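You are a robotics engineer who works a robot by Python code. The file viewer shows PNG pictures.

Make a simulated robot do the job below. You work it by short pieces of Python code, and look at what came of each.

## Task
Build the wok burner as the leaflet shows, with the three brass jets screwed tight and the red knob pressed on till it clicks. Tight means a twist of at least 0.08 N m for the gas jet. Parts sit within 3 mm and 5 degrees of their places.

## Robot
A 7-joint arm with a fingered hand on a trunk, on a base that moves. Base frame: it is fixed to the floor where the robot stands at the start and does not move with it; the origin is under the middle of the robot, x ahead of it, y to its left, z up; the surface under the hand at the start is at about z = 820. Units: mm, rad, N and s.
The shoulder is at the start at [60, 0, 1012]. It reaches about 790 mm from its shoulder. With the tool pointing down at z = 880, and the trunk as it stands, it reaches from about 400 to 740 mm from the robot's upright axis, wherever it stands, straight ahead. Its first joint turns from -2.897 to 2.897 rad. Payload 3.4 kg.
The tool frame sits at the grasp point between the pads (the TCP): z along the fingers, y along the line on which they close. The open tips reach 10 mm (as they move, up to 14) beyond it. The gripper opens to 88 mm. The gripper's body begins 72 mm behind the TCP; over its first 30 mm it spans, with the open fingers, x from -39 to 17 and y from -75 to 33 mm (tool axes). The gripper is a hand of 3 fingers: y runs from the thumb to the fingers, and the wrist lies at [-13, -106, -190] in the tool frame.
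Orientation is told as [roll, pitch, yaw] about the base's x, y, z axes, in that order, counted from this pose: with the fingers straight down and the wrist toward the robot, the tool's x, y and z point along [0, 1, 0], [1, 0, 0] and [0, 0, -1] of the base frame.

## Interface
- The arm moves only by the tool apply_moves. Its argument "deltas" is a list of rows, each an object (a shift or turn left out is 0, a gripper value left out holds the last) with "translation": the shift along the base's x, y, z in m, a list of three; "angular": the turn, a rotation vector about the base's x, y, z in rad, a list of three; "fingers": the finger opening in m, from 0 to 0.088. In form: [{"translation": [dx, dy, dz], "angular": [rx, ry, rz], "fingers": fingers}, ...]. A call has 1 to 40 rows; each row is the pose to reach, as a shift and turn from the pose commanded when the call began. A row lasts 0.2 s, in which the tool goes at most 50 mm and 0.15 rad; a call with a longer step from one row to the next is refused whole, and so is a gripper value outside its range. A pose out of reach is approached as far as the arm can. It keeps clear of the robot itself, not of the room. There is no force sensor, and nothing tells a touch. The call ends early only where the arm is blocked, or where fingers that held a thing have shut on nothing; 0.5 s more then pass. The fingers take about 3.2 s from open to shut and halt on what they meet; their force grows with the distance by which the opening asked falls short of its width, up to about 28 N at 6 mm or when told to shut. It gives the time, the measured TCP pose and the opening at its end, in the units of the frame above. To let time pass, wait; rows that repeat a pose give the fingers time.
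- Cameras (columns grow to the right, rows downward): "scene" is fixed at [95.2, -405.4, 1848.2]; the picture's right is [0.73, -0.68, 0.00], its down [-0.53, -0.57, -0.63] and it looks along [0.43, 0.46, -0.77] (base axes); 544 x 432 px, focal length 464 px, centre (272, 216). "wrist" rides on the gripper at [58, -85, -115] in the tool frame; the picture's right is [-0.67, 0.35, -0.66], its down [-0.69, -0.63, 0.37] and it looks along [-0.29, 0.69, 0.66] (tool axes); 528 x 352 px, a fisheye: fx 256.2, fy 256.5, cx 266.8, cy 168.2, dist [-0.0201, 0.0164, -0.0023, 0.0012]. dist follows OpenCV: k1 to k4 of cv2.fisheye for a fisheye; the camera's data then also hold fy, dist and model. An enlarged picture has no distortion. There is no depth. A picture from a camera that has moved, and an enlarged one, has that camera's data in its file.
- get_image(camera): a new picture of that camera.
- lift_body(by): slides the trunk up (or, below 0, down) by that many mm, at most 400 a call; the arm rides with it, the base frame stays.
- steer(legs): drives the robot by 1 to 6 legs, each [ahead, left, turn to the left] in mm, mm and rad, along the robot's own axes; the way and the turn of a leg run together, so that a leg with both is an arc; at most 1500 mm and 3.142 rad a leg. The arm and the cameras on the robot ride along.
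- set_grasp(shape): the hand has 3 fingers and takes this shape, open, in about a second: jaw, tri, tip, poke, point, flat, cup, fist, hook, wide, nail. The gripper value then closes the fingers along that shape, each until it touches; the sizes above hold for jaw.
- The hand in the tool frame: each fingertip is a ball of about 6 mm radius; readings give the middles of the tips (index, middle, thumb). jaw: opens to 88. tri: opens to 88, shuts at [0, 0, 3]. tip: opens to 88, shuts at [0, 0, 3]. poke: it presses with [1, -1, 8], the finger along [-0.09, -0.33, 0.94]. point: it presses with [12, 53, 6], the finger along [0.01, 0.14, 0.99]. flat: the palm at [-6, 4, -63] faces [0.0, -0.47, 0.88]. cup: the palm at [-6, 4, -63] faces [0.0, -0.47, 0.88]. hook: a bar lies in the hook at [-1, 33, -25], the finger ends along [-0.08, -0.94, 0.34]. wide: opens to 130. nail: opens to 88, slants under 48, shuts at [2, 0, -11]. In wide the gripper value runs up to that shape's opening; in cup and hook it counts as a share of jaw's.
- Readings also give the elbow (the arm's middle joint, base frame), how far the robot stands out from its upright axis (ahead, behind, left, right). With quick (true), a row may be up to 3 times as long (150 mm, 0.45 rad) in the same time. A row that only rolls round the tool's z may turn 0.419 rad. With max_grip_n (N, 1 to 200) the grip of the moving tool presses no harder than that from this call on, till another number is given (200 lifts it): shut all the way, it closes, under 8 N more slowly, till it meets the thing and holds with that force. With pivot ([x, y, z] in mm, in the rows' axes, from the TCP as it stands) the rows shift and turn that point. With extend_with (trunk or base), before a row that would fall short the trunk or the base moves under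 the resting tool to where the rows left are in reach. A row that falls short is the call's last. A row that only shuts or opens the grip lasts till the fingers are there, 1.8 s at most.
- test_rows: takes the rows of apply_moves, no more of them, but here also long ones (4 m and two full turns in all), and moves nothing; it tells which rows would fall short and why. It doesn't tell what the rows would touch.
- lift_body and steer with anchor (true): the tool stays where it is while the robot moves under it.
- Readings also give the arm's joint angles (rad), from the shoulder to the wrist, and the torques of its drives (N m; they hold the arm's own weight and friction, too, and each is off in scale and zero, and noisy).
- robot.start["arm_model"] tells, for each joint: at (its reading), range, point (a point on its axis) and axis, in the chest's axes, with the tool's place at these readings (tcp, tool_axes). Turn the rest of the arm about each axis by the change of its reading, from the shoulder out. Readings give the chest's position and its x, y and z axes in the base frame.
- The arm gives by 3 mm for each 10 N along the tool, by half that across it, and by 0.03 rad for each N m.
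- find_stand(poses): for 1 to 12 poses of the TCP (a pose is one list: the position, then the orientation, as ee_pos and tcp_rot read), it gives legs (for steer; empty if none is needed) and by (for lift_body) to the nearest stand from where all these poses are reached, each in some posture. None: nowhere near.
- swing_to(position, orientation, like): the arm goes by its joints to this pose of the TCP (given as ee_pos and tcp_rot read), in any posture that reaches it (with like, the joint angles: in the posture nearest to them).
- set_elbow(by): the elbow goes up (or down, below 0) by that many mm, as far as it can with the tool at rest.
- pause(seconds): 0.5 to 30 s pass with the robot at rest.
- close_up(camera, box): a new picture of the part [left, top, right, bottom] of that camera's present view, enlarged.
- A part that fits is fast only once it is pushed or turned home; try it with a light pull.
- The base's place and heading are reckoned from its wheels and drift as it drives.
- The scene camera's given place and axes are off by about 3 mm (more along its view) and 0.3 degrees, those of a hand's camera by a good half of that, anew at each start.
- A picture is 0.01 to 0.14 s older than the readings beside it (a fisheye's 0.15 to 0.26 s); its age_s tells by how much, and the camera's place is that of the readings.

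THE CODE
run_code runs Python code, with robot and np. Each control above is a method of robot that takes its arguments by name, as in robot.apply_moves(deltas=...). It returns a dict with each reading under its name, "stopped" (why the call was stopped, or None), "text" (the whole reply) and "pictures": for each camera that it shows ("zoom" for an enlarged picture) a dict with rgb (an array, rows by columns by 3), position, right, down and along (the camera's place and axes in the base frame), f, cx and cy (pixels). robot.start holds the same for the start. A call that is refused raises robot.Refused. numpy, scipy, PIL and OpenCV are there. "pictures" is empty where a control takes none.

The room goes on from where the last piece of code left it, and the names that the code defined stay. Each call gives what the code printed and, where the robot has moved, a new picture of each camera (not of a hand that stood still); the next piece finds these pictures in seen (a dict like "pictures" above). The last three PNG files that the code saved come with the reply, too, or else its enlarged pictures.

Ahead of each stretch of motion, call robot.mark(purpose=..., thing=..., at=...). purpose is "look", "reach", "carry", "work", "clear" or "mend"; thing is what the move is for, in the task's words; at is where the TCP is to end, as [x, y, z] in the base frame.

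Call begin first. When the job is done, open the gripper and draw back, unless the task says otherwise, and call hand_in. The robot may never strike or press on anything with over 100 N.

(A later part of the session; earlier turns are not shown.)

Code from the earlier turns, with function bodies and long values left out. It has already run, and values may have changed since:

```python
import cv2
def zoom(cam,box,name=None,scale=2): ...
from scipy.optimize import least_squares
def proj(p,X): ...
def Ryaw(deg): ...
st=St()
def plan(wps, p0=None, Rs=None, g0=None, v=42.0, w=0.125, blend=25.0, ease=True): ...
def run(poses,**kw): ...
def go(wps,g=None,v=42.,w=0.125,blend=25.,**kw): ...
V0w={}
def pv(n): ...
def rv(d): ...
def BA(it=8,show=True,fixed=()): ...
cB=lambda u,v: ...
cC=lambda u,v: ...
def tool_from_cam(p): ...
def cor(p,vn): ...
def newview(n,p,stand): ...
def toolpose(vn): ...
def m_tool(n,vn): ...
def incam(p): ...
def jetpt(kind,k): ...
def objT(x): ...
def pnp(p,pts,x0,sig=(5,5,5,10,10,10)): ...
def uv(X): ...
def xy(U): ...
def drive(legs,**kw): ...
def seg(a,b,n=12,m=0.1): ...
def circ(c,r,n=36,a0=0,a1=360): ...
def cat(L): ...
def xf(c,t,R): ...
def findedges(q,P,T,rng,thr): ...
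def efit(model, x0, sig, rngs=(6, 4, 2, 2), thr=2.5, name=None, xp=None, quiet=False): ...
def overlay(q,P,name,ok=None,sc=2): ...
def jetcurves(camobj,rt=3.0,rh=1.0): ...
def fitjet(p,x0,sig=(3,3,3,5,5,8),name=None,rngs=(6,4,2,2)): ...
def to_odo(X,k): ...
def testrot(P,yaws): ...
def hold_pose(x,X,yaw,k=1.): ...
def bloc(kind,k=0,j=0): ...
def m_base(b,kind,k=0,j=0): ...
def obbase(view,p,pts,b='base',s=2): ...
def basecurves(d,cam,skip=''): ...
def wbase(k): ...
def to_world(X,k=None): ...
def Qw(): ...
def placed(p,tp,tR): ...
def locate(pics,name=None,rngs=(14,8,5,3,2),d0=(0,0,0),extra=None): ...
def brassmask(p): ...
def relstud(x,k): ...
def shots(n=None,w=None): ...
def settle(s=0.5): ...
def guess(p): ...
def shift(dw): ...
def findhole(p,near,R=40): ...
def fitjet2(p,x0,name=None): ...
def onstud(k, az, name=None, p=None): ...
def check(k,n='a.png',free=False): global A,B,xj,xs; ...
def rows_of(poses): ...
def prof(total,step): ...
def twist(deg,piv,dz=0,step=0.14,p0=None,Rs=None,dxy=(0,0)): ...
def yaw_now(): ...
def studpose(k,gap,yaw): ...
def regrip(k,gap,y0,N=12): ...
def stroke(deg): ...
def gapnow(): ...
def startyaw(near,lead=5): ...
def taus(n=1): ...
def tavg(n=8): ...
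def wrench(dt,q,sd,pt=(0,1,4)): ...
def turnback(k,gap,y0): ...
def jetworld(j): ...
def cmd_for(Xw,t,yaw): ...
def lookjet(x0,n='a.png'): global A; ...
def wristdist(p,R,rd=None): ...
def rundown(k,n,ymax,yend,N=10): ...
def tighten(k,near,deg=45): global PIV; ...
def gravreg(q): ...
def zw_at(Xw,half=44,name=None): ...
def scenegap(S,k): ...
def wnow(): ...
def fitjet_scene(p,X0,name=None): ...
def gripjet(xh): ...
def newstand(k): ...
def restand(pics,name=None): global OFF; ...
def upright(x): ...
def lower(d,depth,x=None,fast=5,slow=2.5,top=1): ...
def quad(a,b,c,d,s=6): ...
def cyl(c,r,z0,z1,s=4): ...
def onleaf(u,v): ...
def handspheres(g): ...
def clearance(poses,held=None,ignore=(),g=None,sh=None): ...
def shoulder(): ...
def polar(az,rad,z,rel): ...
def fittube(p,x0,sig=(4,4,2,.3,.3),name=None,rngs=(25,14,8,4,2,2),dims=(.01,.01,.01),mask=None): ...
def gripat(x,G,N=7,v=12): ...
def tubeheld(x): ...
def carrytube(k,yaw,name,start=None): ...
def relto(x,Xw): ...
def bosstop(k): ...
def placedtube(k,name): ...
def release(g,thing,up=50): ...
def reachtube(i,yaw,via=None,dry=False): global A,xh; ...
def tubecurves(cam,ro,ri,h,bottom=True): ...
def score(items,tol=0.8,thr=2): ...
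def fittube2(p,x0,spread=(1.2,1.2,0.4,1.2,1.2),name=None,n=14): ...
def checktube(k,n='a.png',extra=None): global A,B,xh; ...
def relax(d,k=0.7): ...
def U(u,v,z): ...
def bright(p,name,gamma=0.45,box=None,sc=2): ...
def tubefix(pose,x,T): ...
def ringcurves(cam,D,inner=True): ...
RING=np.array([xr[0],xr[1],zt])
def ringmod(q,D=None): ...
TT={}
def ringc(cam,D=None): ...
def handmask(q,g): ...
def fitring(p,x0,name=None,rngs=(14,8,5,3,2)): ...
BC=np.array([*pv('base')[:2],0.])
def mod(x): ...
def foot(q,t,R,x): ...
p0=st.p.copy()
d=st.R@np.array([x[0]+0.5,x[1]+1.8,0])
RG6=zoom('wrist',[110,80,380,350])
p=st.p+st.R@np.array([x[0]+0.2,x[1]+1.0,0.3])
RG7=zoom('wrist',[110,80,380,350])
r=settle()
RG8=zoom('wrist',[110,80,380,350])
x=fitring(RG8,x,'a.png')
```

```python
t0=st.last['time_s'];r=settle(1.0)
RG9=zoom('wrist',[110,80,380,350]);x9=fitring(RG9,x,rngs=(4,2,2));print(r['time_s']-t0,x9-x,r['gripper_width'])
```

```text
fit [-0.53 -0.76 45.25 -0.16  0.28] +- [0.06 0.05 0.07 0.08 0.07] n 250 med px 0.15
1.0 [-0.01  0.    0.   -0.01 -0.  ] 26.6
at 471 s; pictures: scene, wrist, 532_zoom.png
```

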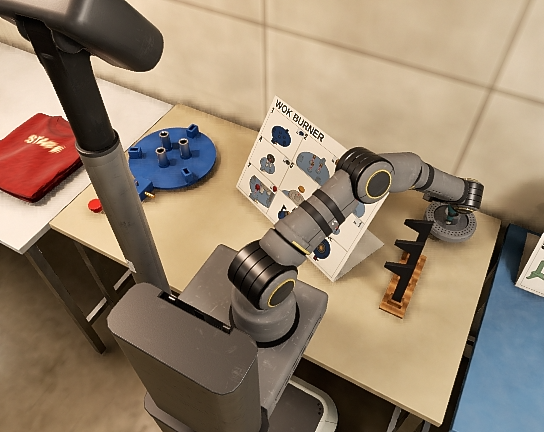

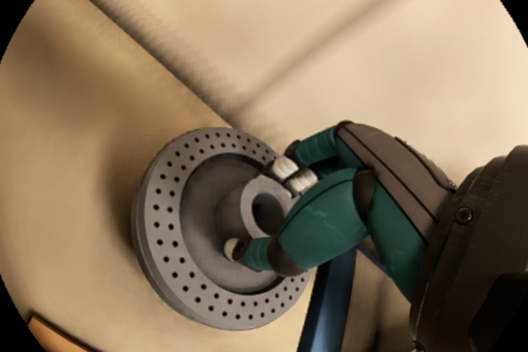

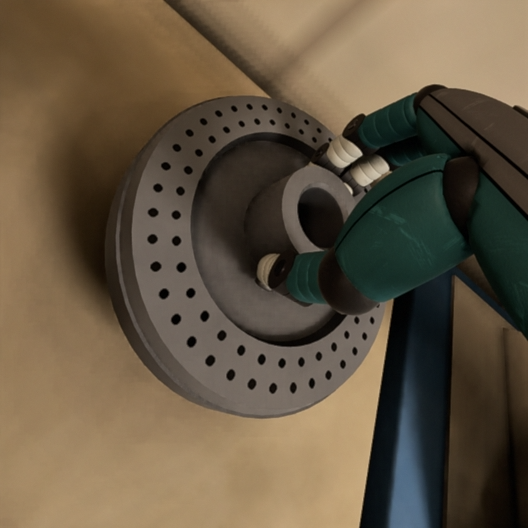

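```python
HR=np.array([(58*np.cos(a),58*np.sin(a),18,11) for a in np.linspace(0,2*np.pi,24,endpoint=False)]+[(42*np.cos(a),42*np.sin(a),37,10) for a in np.linspace(0,2*np.pi,18,endpoint=False)]+[(0,0,30,17)])
u0=uv(to_world(st.p));print(u0)
W=[(U(u0[0]-8,u0[1],1020),None,None),(U(815,u0[1],1175),None,None)];ps=plan(W,v=26,blend=35);clearance(ps,held=HR,g=30)
t=robot.test_rows(deltas=rows_of(ps))['text'];print(t)
if t.startswith('every'):
    run(ps);settle();RG10=zoom('wrist',[110,80,380,350]);x=fitring(RG10,x,rngs=(8,4,2,2));w0=wnow()
    a=proj(cor(robot.get_image(camera='scene')['pictures']['scene'],'s0'),to_world(st.p)-[0,0,25]);print(a)
    zs=zoom('scene',[int(a[0])-45,int(a[1])-36,int(a[0])+45,int(a[1])+36],'b.png',2.5)
```

```text
[ 881.79 -452.84  883.34]
rows 14 wrist dist 501 517 {'leaflet': (60, 0, 68), 'sup3': (42, 0, 21)}
every row is in reach
fingertips at the last pose, as now bent (base frame): [[936.0, -168.0, 1172.0], [940.0, -183.0, 1172.0], [893.0, -183.0, 1172.0]]
t 473.7 stop None pos [917.0, -175.6, 1175.0] err [0.26 3.62 0.  ] rpy [ 0.34 -0.11 13.24] rerr [ 0.36 -0.03 -0.16] g 26.7
   q [0.202, 0.513, -0.737, 1.152, 0.824, 1.15, -0.881] tau [0.01, -17.72, -3.43, -8.57, 1.15, -0.68, 0.22] tips [[5.9, 22.3, 3.1], [-9.6, 21.7, 2.7], [0.4, -24.8, 2.9]]
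fit [-0.7  -0.72 45.33 -0.24  0.26] +- [0.06 0.05 0.07 0.08 0.07] n 249 med px 0.13
wrench by hand [-0.697, 0.444, 10.361, -0.026, -0.112, -0.018] +- [0.423, 0.415, 0.338, 0.081, 0.088, 0.06] res [-0.15 -0.42  0.07  0.45  0.01 -0.04 -0.01]
[480.6  157.74]
at 474 s; pictures: scene, wrist, b.png
```

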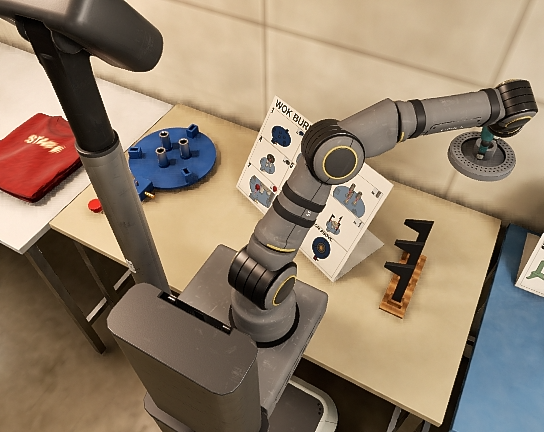

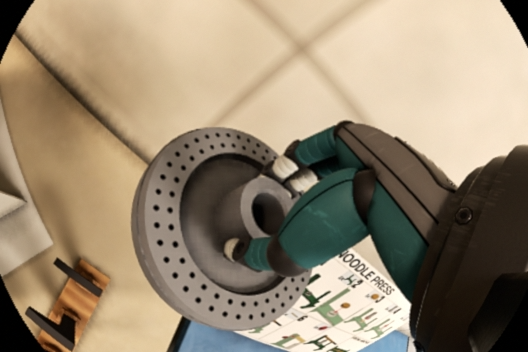

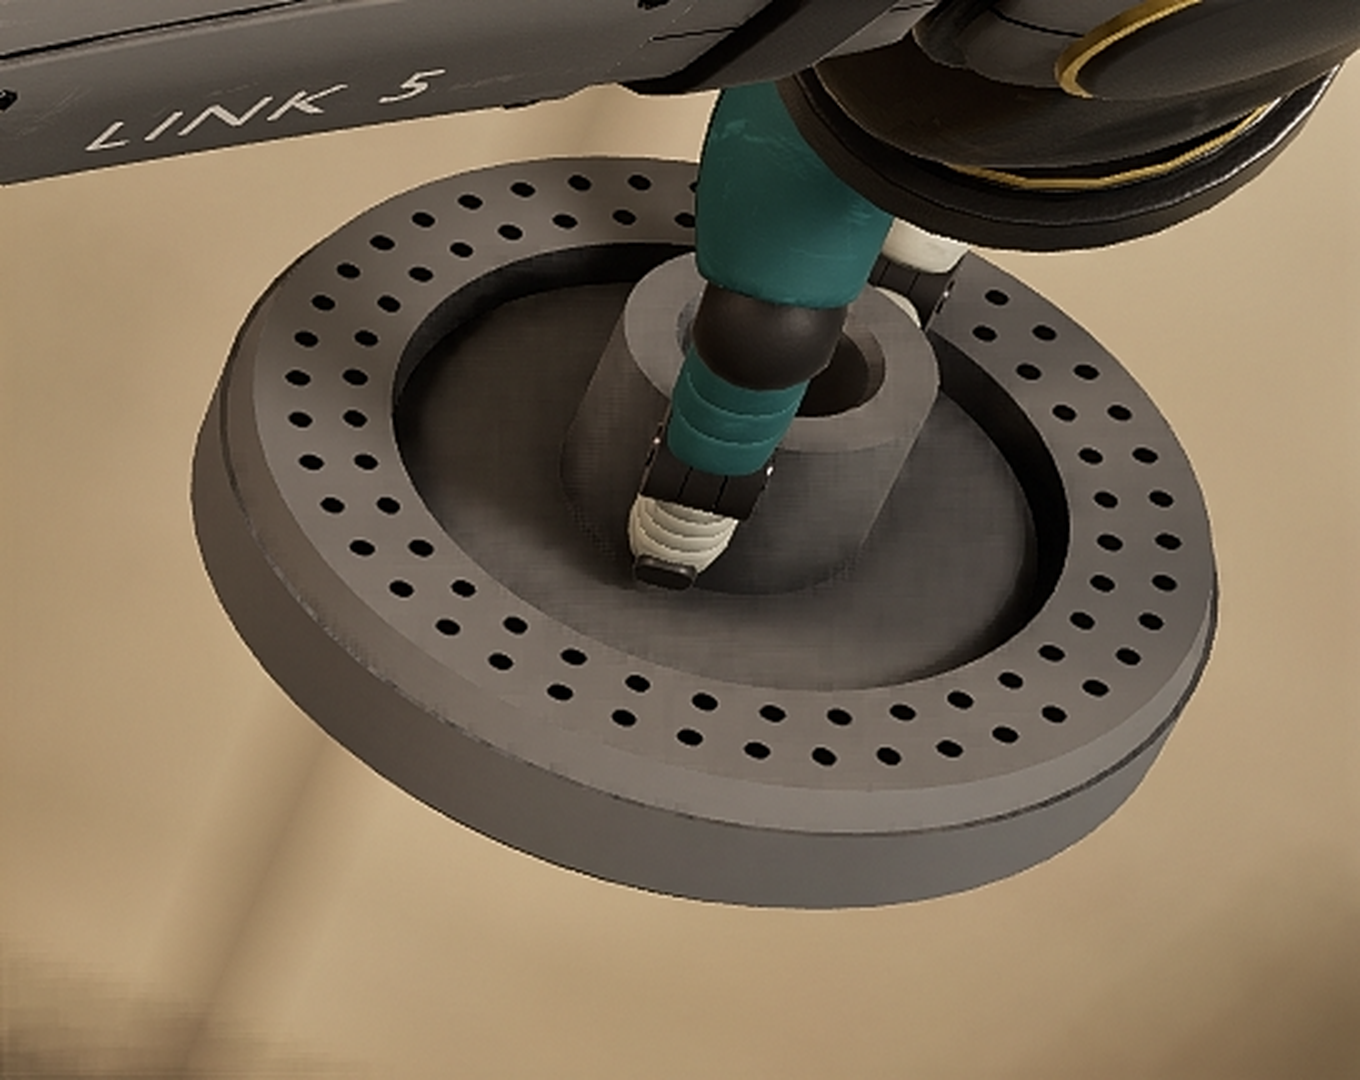

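```python
print(np.round(robot.start['arm_model']['range'],2).tolist())
def Rt(uvyaw,tilt=0): return Ryaw(uvyaw+18.4)@rv([0,-tilt,0])   # tilt>0: wrist leans toward tool +x
print(uv(Rt(0,24)@[-13,-106,-190.]))
def tst(L,dv):
    ps=[(U(u,v-dv,z),Rt(y,t),None) for u,v,z,y,t in L];print([round(wristdist(p,R)) for p,R,_ in ps],robot.test_rows(deltas=rows_of(ps))['text'].split('fingertips')[0])
for dv in(215,):
    tst([(815,-238,1175,-5,0),(765,60,1170,10,0),(745,373,980,30,0),(745,373,925,30,0),(745,373,1000,30,0),(660,50,1050,20,0),(520,-190,980,15,0),(460,-170,880,15,0),(460,-170,832,15,0)],dv)
    tst([(700,100,1080,0,0),(620,-170,1080,-80,0),(593,-350,1050,-150,0),(593,-403,1030,-180,0),(593,-403,972,-180,0),(593,-403,1030,-180,0),(560,-250,1100,-130,0),(620,0,1150,-60,0),(690,466,1060,30,0),(690,466,983,30,0)],dv)
    tst([(665,-403,1030,0,24),(665,-403,972,0,24),(665,-403,1150,0,24),(650,100,1150,50,24),(853,373,1060,90,24),(853,373,983,90,24)],dv)
    tst([(735,-403,1030,0,0),(735,-403,972,0,0),(735,-403,1050,0,0),(650,100,1150,-20,0),(690,280,1060,-30,0),(690,280,983,-30,0),(477,446,900,70,0),(477,446,838,70,0),(582,373,930,50,0),(582,373,875,50,0)],dv)
```

```text
[[-2.86, 2.86], [-1.47, 2.06], [-2.57, 2.57], [0.03, 2.57], [-2.86, 2.86], [-2.01, 2.01], [-3.0, 3.0]]
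[-106.     65.4   178.86]
[517, 394, 408, 404, 411, 248, 285, 254, 266] would fall short: row 7 (row 7: joint 4 at its end (1 is at the shoulder); short by 240.0 mm and 0.07 rad; another posture of the arm reaches the last pose; with extend_with the robot looks for a place from which the rows are in reach)

[289, 300, 474, 559, 551, 559, 374, 306, 459, 442] every row is in reach

[440, 431, 481, 280, 503, 489] every row is in reach

[543, 534, 547, 308, 391, 370, 317, 327, 294, 298] every row is in reach
at 474 s; pictures: scene, wrist
```

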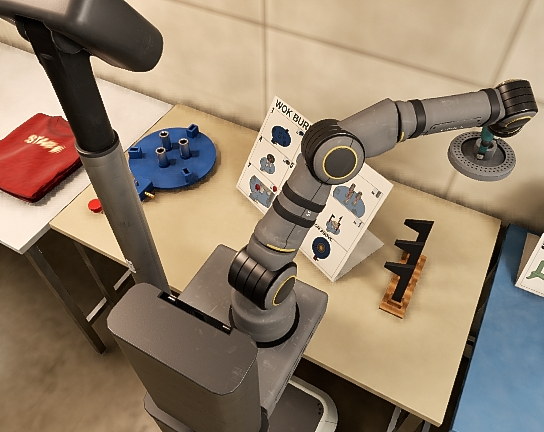

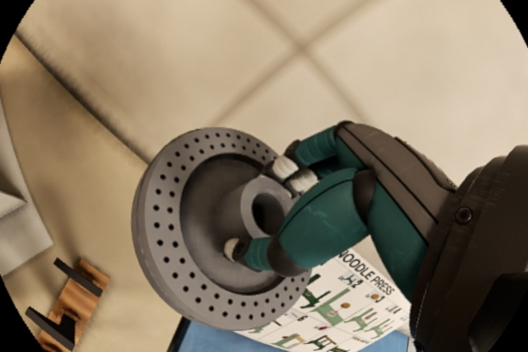

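```python
L=[(815,-238,1175,-5,0),(765,60,1170,10,0),(745,373,980,30,0),(745,373,925,30,0),(745,373,1000,30,0),(720,150,1080,35,0),(690,-50,1070,35,0),(600,-170,1000,30,0),(460,-170,880,30,0),(460,-170,832,30,0)]
ps=[(U(u,v-215,z),Rt(y,t),None) for u,v,z,y,t in L];t=robot.test_rows(deltas=rows_of(ps))['text'];print([round(wristdist(p,R)) for p,R,_ in ps],t)
if t.startswith('every'):
    r=drive([[0,215,0]]);newstand(4);settle()
    RG11=zoom('wrist',[110,80,380,350]);x=fitring(RG11,x,rngs=(8,4,2,2))
    a=proj(cor(robot.get_image(camera='scene')['pictures']['scene'],'s0'),to_world(st.p)-[0,0,25]);print(a)
    zs=zoom('scene',[int(a[0])-45,int(a[1])-36,int(a[0])+45,int(a[1])+36],'b.png',2.5)
```

```text
[517, 394, 408, 404, 411, 327, 336, 327, 279, 290] every row is in reach
fingertips at the last pose, as now bent (base frame): [[568.0, -203.0, 829.0], [580.0, -214.0, 829.0], [542.0, -242.0, 829.0]]
t 476.2 stop None pos [853.8, 29.2, 1174.7] err [ 0.38 -0.47  0.17] rpy [ 0.23 -0.06 13.29] rerr [-0.02  0.04 -0.03] g 26.6
   q [0.202, 0.513, -0.735, 1.152, 0.824, 1.15, -0.881] tau [-0.19, -17.73, -3.42, -8.24, 1.15, -0.78, 0.18] tips [[5.9, 22.3, 3.1], [-10.3, 22.7, 4.7], [0.4, -24.8, 2.9]]
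base uv [300.07  39.73   0.  ] 17.933578987594768 tcp uv [ 819.18 -241.18 1174.53]
fit [-1.18 -0.88 45.39 -0.68  0.39] +- [0.06 0.05 0.07 0.08 0.07] n 248 med px 0.14
[384.38 125.01]
at 477 s; pictures: scene, wrist, b.png
```

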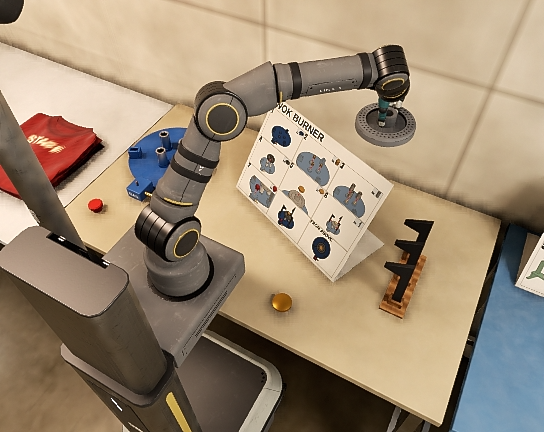

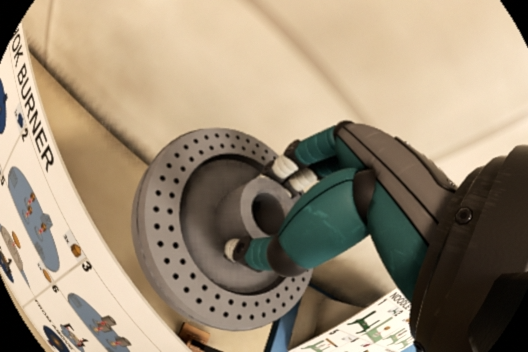

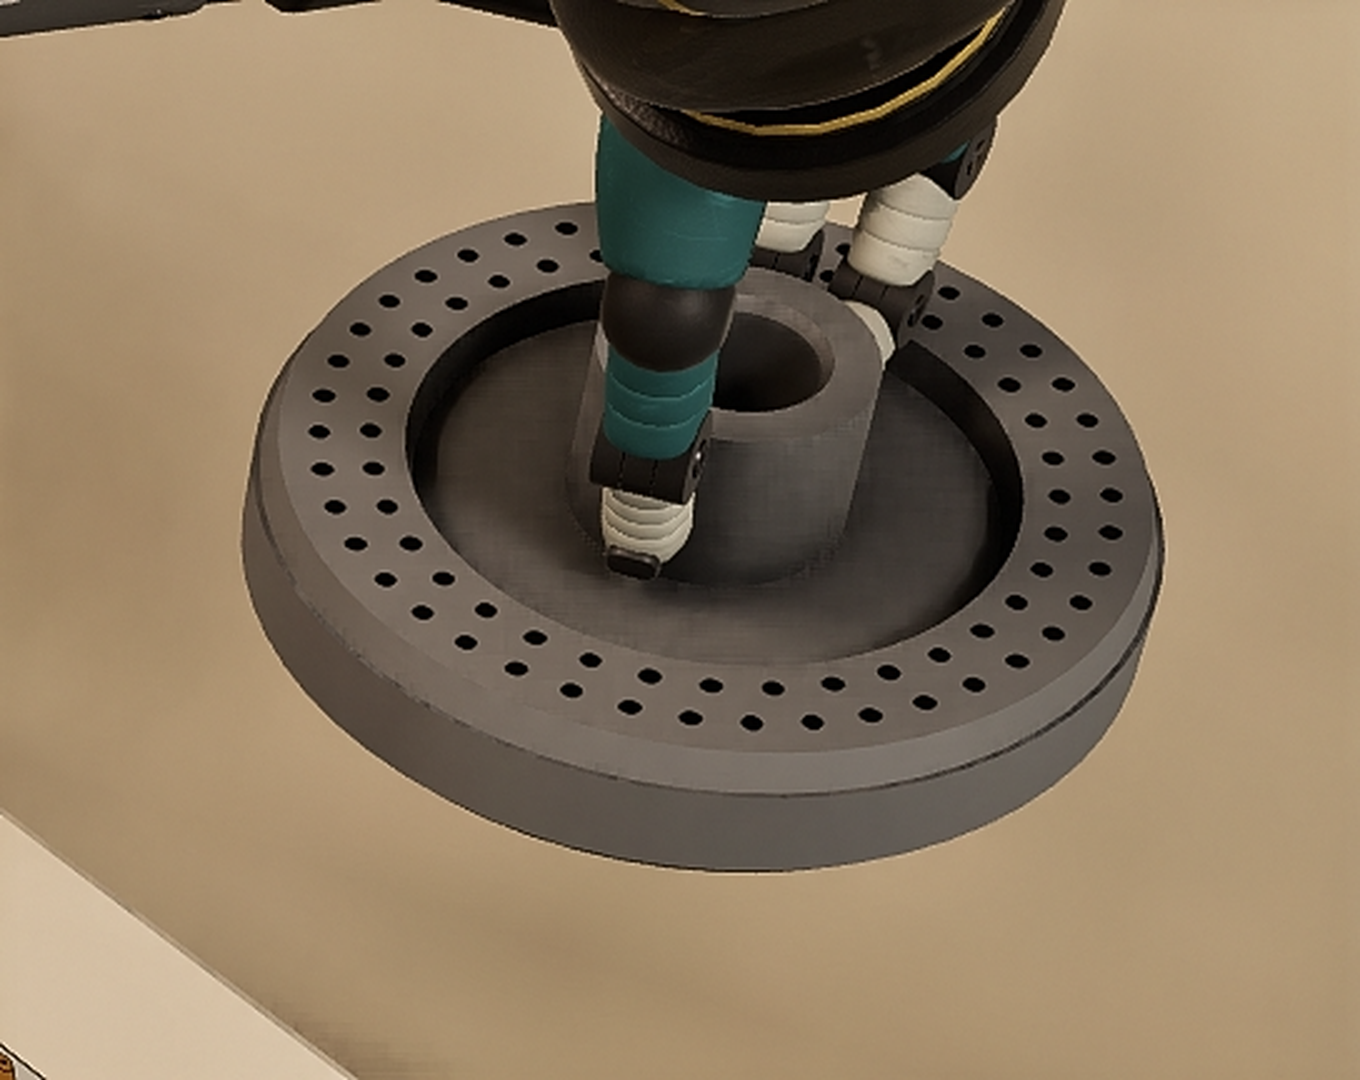

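```python
wp=seen['wrist']
for y in(0,15,30,45,60,75,90):
    R=Ryaw(y+18.4);q=placed(wp,BC+[0,0,958],R)
    print(y,{k:np.round(proj(q,wbase(('sock',k,'o+')))).tolist() for k in 'LRB'},np.round(proj(q,wbase(('spin',)))))
print(uv(to_world(st.p)))
p,R=cmd_for(BC+[0,0,915],x[:3],48.4)
W=[(U(770,50,1176),Ryaw(28),None),(U(747,355,1040),Ryaw(46),None),(p,R,None)];ps=plan(W,v=32,blend=35);clearance(ps,held=HR,g=30)
```

```text
0 {'L': [48.0, 213.0], 'R': [255.0, 349.0], 'B': [245.0, 151.0]} [ 96. 404.]
15 {'L': [61.0, 174.0], 'R': [230.0, 367.0], 'B': [263.0, 171.0]} [ 46. 368.]
30 {'L': [84.0, 145.0], 'R': [199.0, 377.0], 'B': [277.0, 195.0]} [ 10. 313.]
45 {'L': [112.0, 125.0], 'R': [163.0, 378.0], 'B': [286.0, 220.0]} [ -4. 249.]
60 {'L': [141.0, 116.0], 'R': [124.0, 366.0], 'B': [291.0, 247.0]} [  3. 189.]
75 {'L': [171.0, 115.0], 'R': [88.0, 340.0], 'B': [291.0, 274.0]} [ 28. 140.]
90 {'L': [198.0, 122.0], 'R': [61.0, 303.0], 'B': [286.0, 301.0]} [ 62. 106.]
[ 819.22 -234.61 1174.53]
rows 25 wrist dist 374 512 {'leaflet': (44, 2, 60), 'burner': (45, 24, 62), 'tubeL': (17, 24, 51), 'tubeR': (17, 24, 56), 'tubeF': (17, 24, 62)}
at 477 s; pictures: none, as the robot has not moved
```

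```python
p,R=cmd_for(BC+[0,0,913],x[:3],36)
W=[(U(770,50,1176),Ryaw(23),None),(U(747,355,1040),Ryaw(35),None),(p,R,None)];r=go(W,v=32,blend=35);settle()
RG12=zoom('wrist',[110,80,380,350]);WB=zoom('wrist',[10,50,310,350],'a.png');zs=zoom('scene',[125,90,215,162],'b.png',2.5)
x=fitring(RG12,x,rngs=(8,4,2,2))
```

```text
t 482.9 stop None pos [593.5, 585.1, 960.0] err [-0.71 -1.28 -0.09] rpy [-0.11 -0.23 35.7 ] rerr [ 0.04 -0.25 -0.3 ] g 27.2
   q [-0.911, 0.475, -0.147, 1.813, -0.698, 0.349, 1.089] tau [0.37, -17.74, -1.61, -8.0, -0.37, -0.73, 0.13] tips [[2.6, 22.2, 4.3], [-9.6, 21.9, 3.3], [-1.2, -25.3, 1.7]]
fit [-2.18 -1.01 45.73  0.91  0.07] +- [0.06 0.05 0.06 0.08 0.07] n 249 med px 0.13
at 483 s; pictures: scene, wrist, a.png, b.png
```

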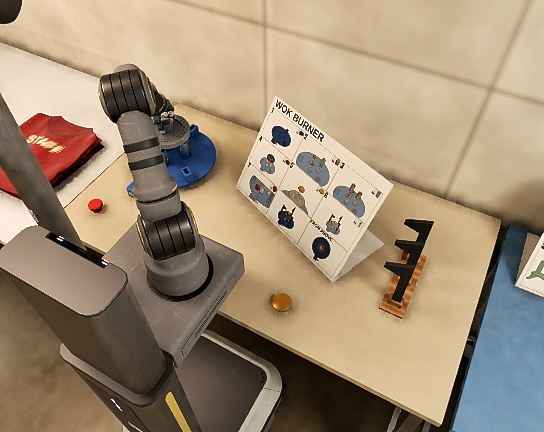

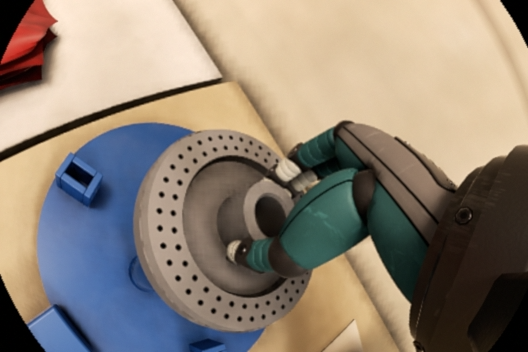

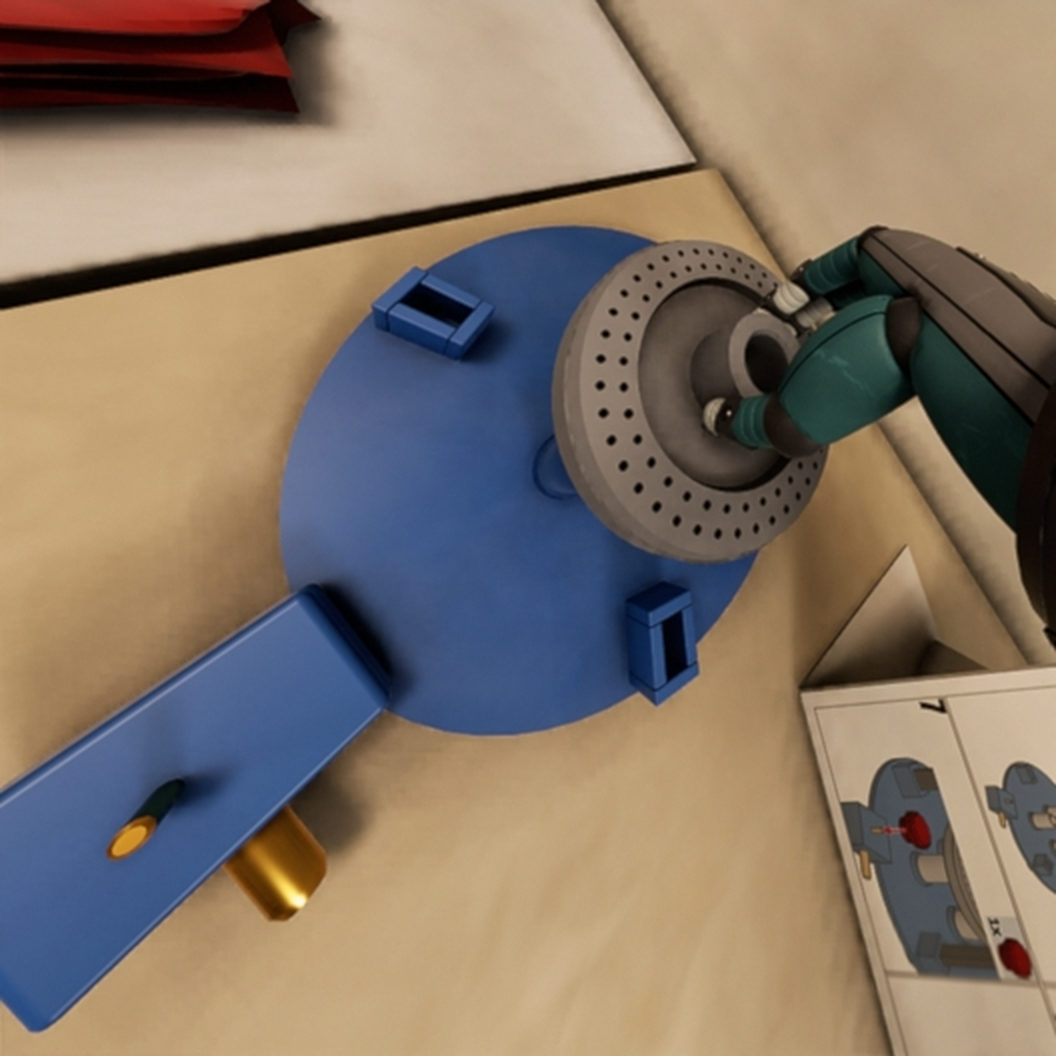

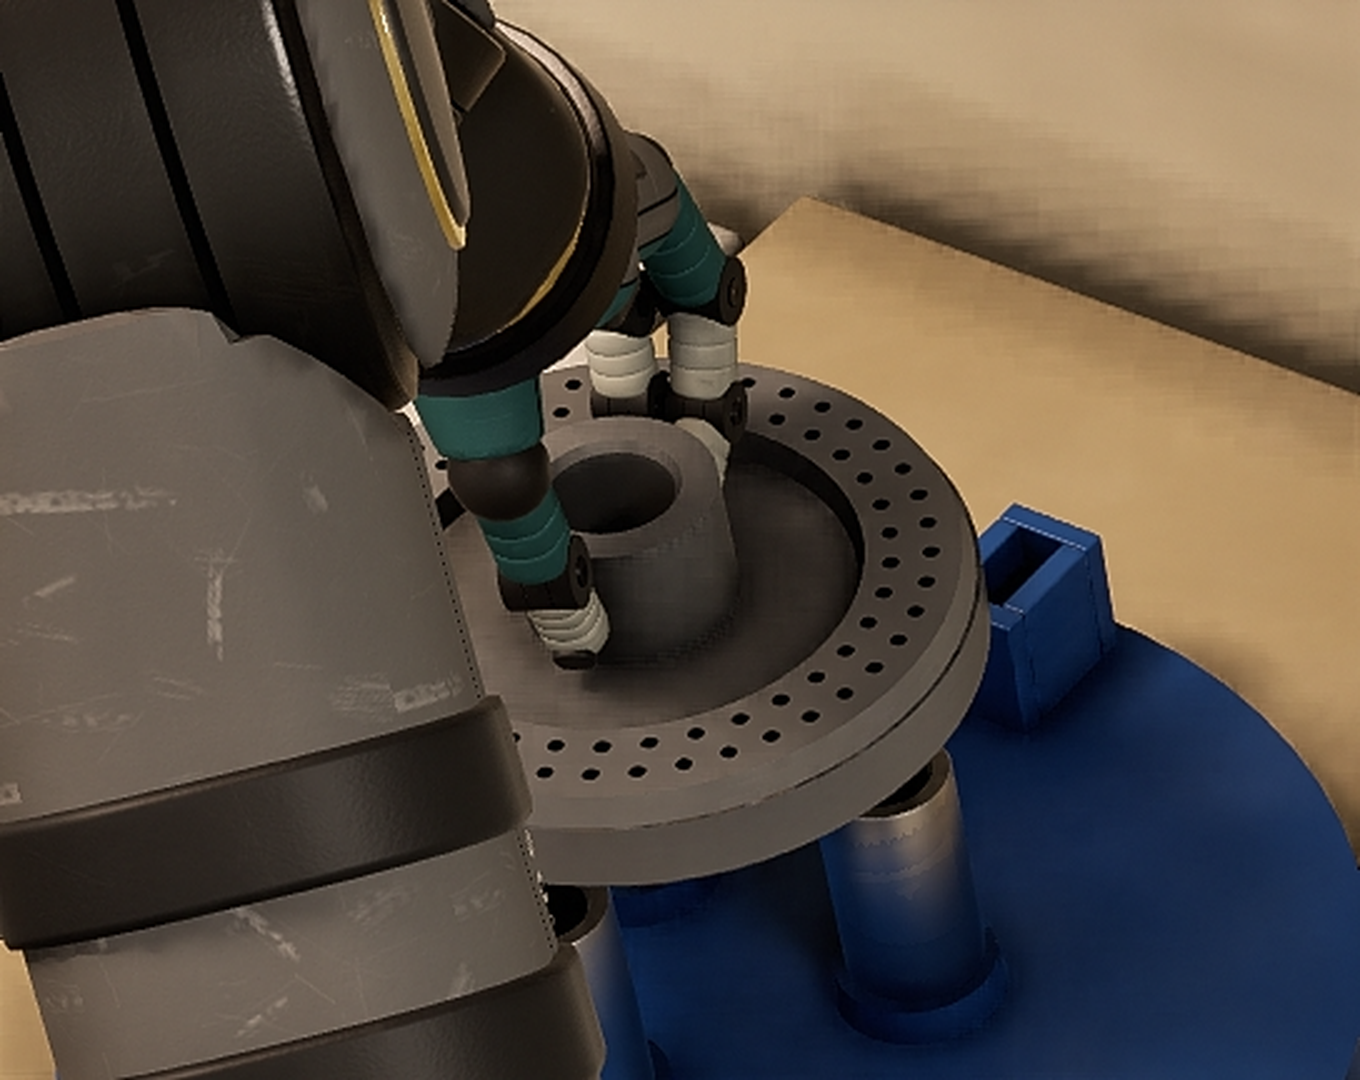

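```python
def hullmask(q,sets,grow=4,m=None):
    m=np.ones(np.asarray(q['rgb']).shape[:2],np.uint8) if m is None else m.astype(np.uint8)
    for P in sets:
        h=cv2.convexHull(proj(q,P).clip(-3000,3000).astype(np.int32));cv2.fillConvexPoly(m,h,0);cv2.polylines(m,[h],True,0,2*grow)
    return m.astype(bool)
RINGHULL=cat([circ([0,0,18],68,36),circ([0,0,38],67,36),circ([0,0,59],21,12)])[0]
t,Ro=objT([*x[:5],0]);q=incam(WB);WB['mask']=hullmask(q,[t+RINGHULL@Ro.T],m=handmask(q,30))
restand([WB],'a.png');d=relto(x,BC+[0,0,897.6])
qs=cor(zs,'s0');m=np.ones(np.asarray(zs['rgb']).shape[:2],bool);m[:,:225]=False;m[:190,:305]=False;qs['mask']=m
def mod(y):
    t=y[:3];R=rv([y[3],y[4],0]);return [(qs,*xf(ringc(R.T@(qs['position']-t)),t,R))]
xs=efit(mod,[*(BC+[0,0,897.6]+d),0,0],(4,4,.1,1,1),rngs=(6,4,3,2),name='b.png');print(xs[:3]-BC-[0,0,897.6])
# centre of the gap between the three tubes
s=least_squares(lambda c:[np.hypot(*(TT[k][:2]-c[:2]))-c[2] for k in 'FLR'],[*BC[:2],42]);print('gap centre',s.x[:2]-BC[:2],s.x[2])
```

```text
fit [ 1.36  2.06  0.15  0.03 -0.    0.11] +- [0.23 0.27 0.2  0.09 0.09 0.27] n 127 med px 0.13
true tool [588.82 592.39 958.17] minus cmd [ 0.77  1.71 -1.92] rot [ 0.06 -0.2  -0.11]
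stand [-4.65  6.14  0.54] OFF [-0.59 -0.35 -1.92]
foot minus target [ 0.91  1.48 14.84] tilt [ 0.4  -0.75]
fit [589.57 588.96 912.45   0.73   0.11] +- [0.1  0.26 0.1  0.16 0.1 ] n 173 med px 0.13
[ 1.03  0.35 14.85]
gap centre [-0.56 -0.17] 42.34192940667357
at 483 s; pictures: a.png, b.png
```

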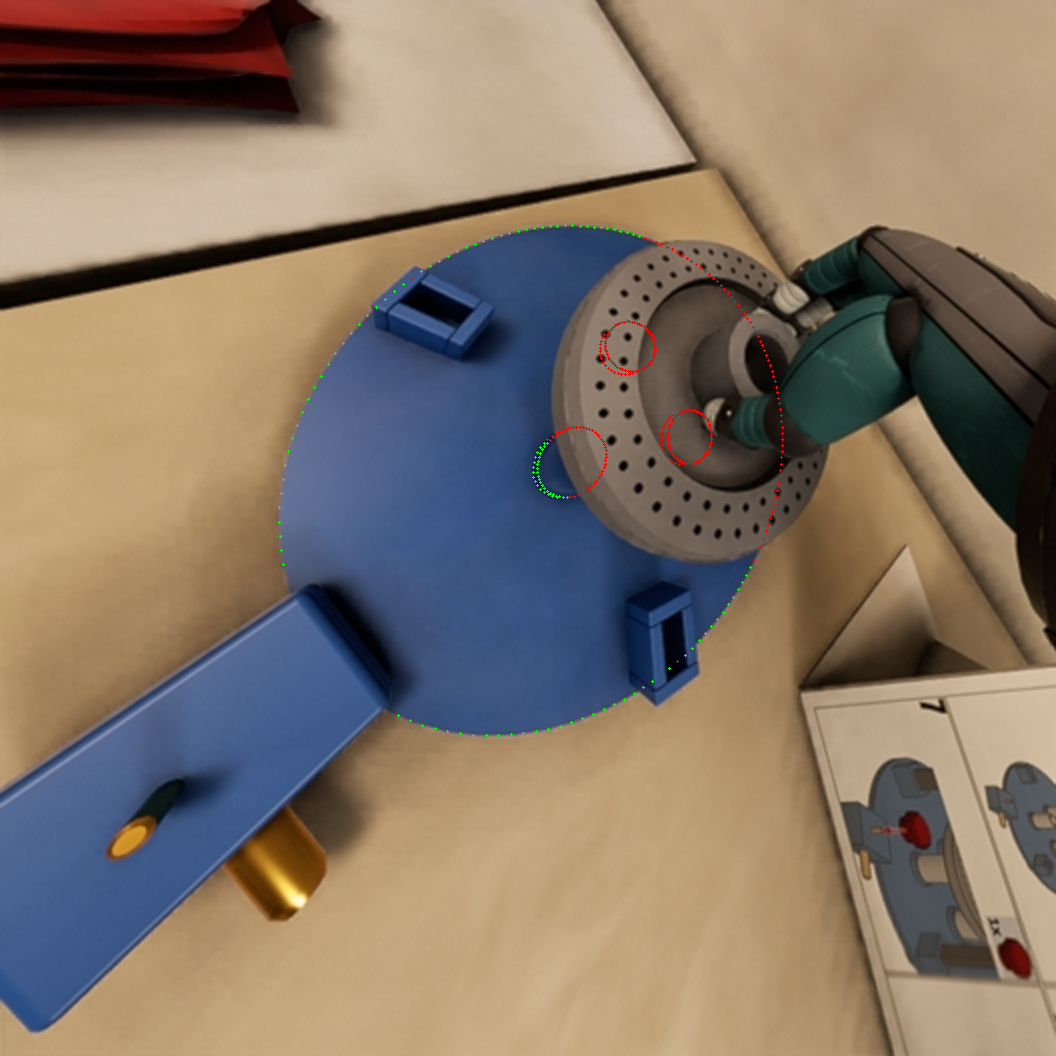

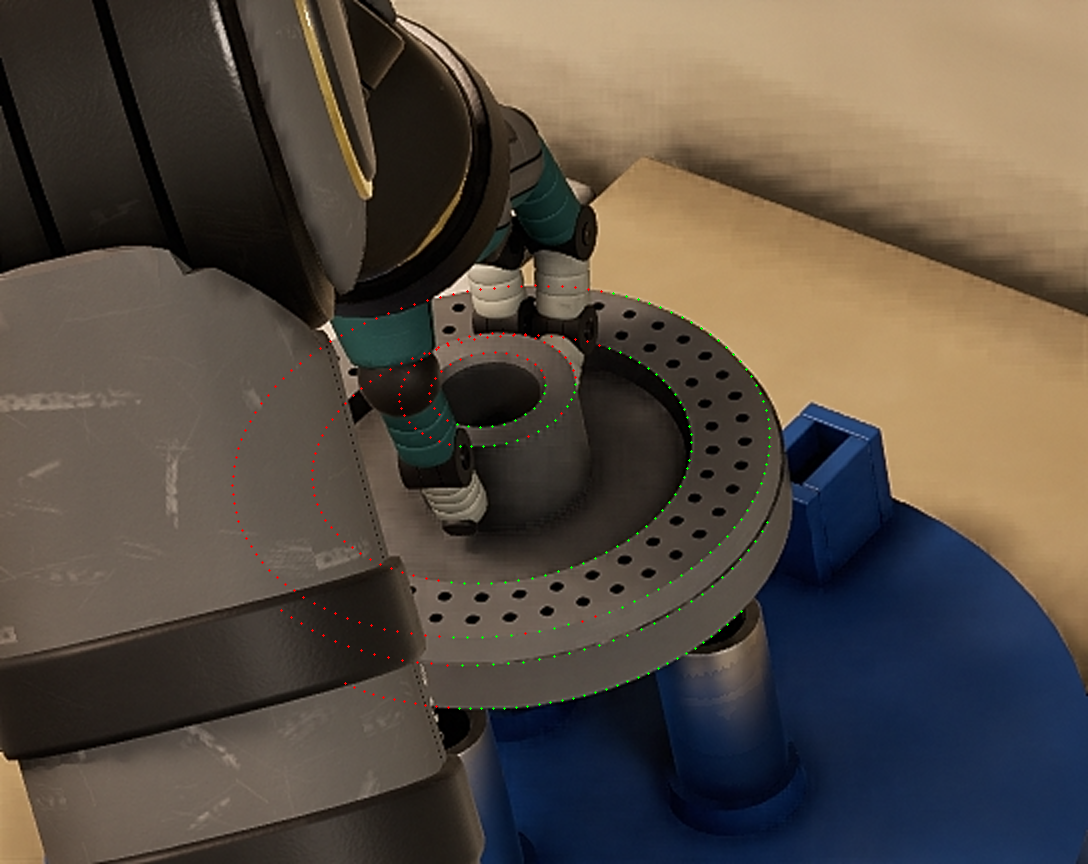

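```python
def ringnow(x):
    settle();a=zoom('wrist',[110,80,380,350]);WB=zoom('wrist',[10,50,310,350]);x=fitring(a,x,rngs=(8,4,2,2))
    t,Ro=objT([*x[:5],0]);q=incam(WB);WB['mask']=hullmask(q,[t+RINGHULL@Ro.T],m=handmask(q,30))
    locate([WB],'a.png');return x,relto(x,BC+[0,0,897.6]),wnow()
lower(np.array([1.3,1.3,14.84]),5,fast=4,slow=2)
x,d,w=ringnow(x);zs=zoom('scene',[125,100,215,172],'b.png',2.5)
```

```text
t 485.0 stop None pos [594.0, 584.2, 943.6] err [ 1.1  -0.89  3.35] rpy [-0.06 -0.34 35.7 ] rerr [ 0.15 -0.31 -0.3 ] g 27.2
   q [-0.949, 0.511, -0.19, 1.827, -0.733, 0.302, 1.148] tau [-0.46, -12.84, -1.47, -5.5, -0.21, -0.23, 0.16] tips [[2.6, 22.2, 4.3], [-9.6, 21.9, 3.3], [-1.2, -25.3, 1.7]]
fit [-2.7  -1.15 45.03  0.25  0.38] +- [0.06 0.05 0.06 0.08 0.07] n 251 med px 0.13
fit [-0.59 -0.29  1.59  0.03  0.01  0.06] +- [0.2  0.24 0.18 0.09 0.09 0.26] n 118 med px 0.11
true tool [587.82 590.93 941.63] minus cmd [-0.29 -0.51  1.38] rot [ 0.06 -0.25 -0.14]
foot minus target [ 0.15 -0.49 -1.  ] tilt [ 0.2  -0.04]
wrench by hand [-2.47, -1.286, 2.933, 0.029, 0.015, 0.014] +- [0.528, 0.46, 0.491, 0.081, 0.094, 0.058] res [ 0.09 -0.03  0.04  0.02  0.01 -0.01 -0.  ]
at 486 s; pictures: scene, wrist, a.png, b.png
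```

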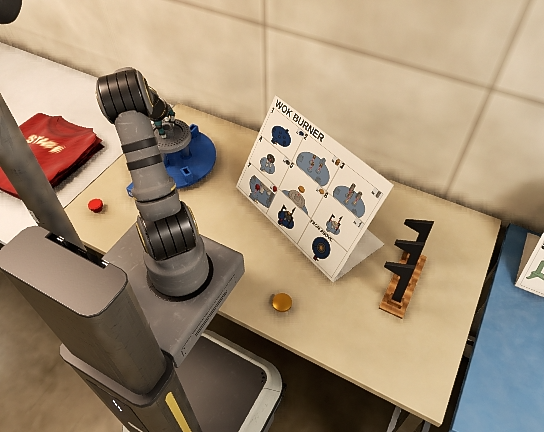

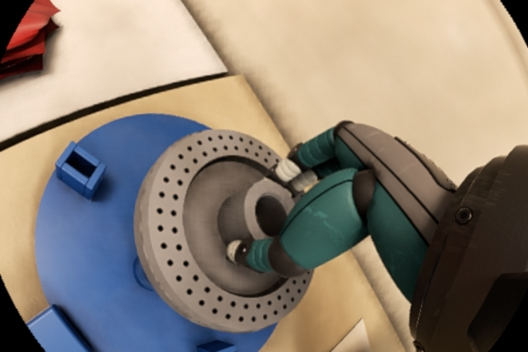

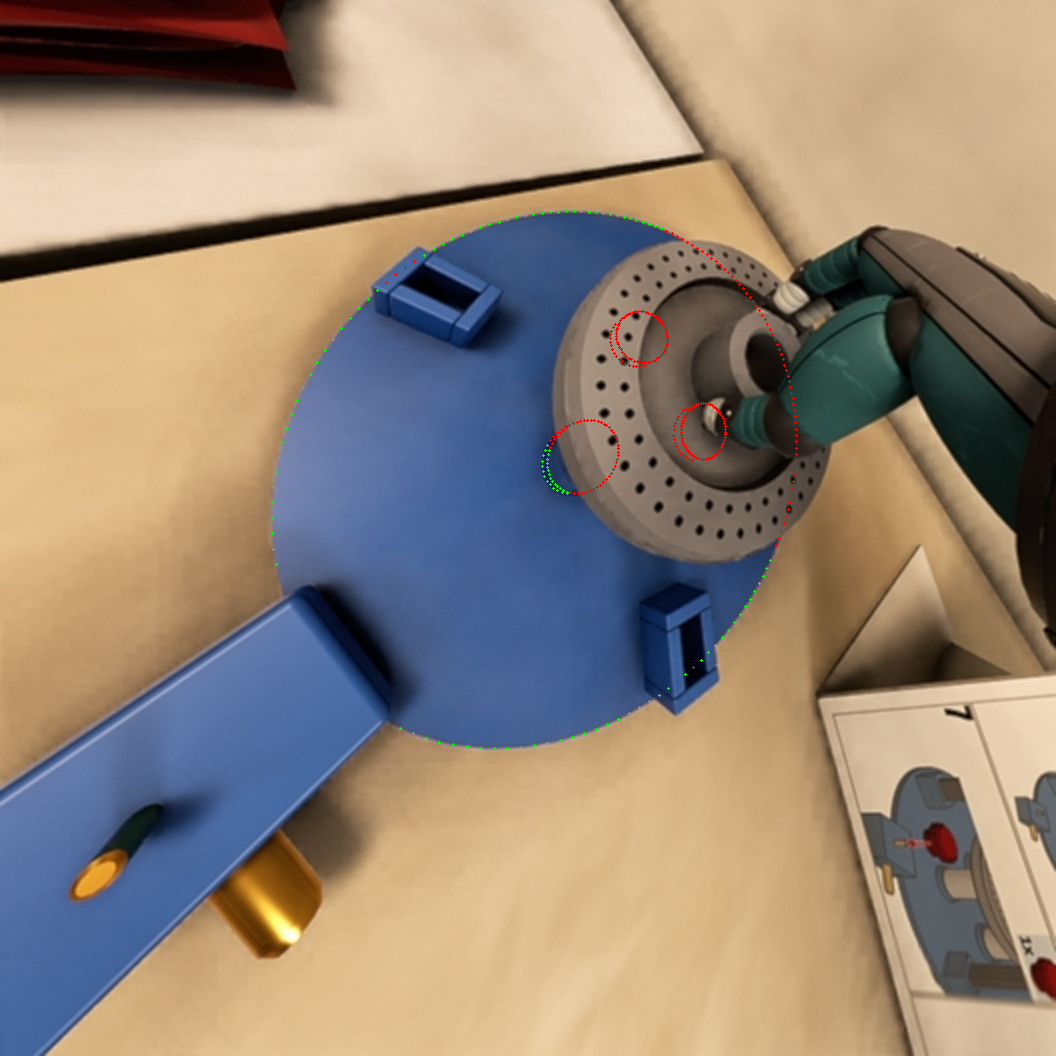

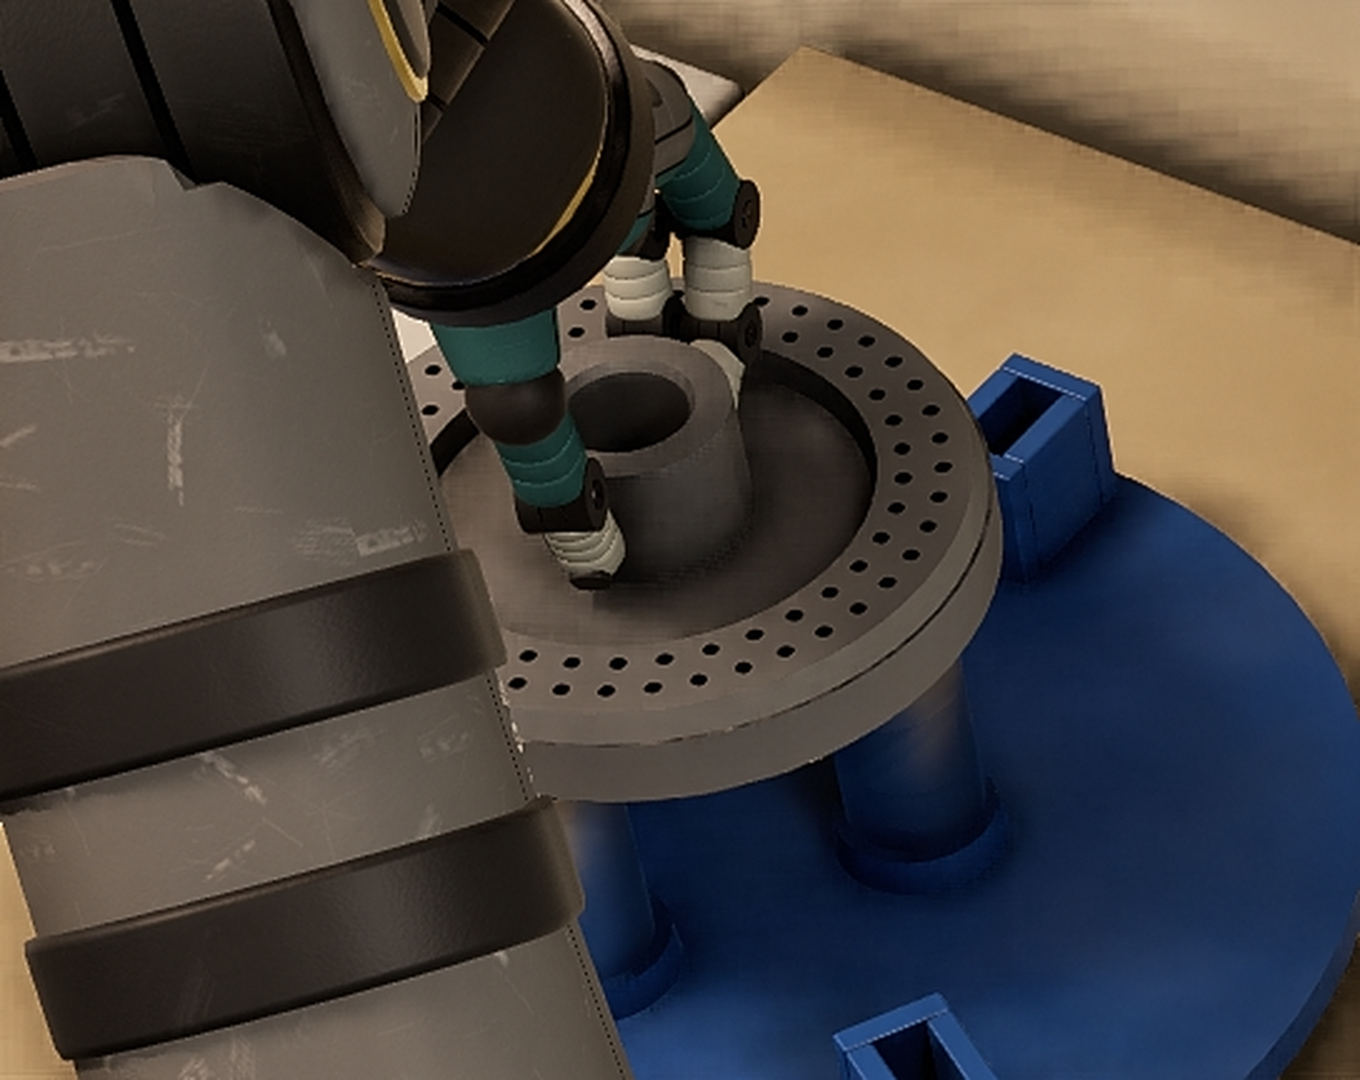

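```python
p=V0w['ring'];q=dict(p);print(p['position'],p['f'],np.asarray(p['rgb']).shape);a=proj(p,RING);print(a,np.degrees(np.arctan2(p['position'][2]-818,np.hypot(*(RING[:2]-p['position'][:2])))))
bright(p,'a.png',0.4,(int(a[0])-130,int(a[1])-130,int(a[0])+130,int(a[1])+130),4)
L4=zoom('scene',[250,148,295,184],'b.png',2.5);L8=zoom('scene',[264,199,309,235],'c.png',2.5)
```

```text
[ 404.5  -74.6 1254.4] 1426.3 (528, 528, 3)
[240.12 269.13] 37.00212070879217
at 486 s; pictures: a.png, b.png, c.png
```

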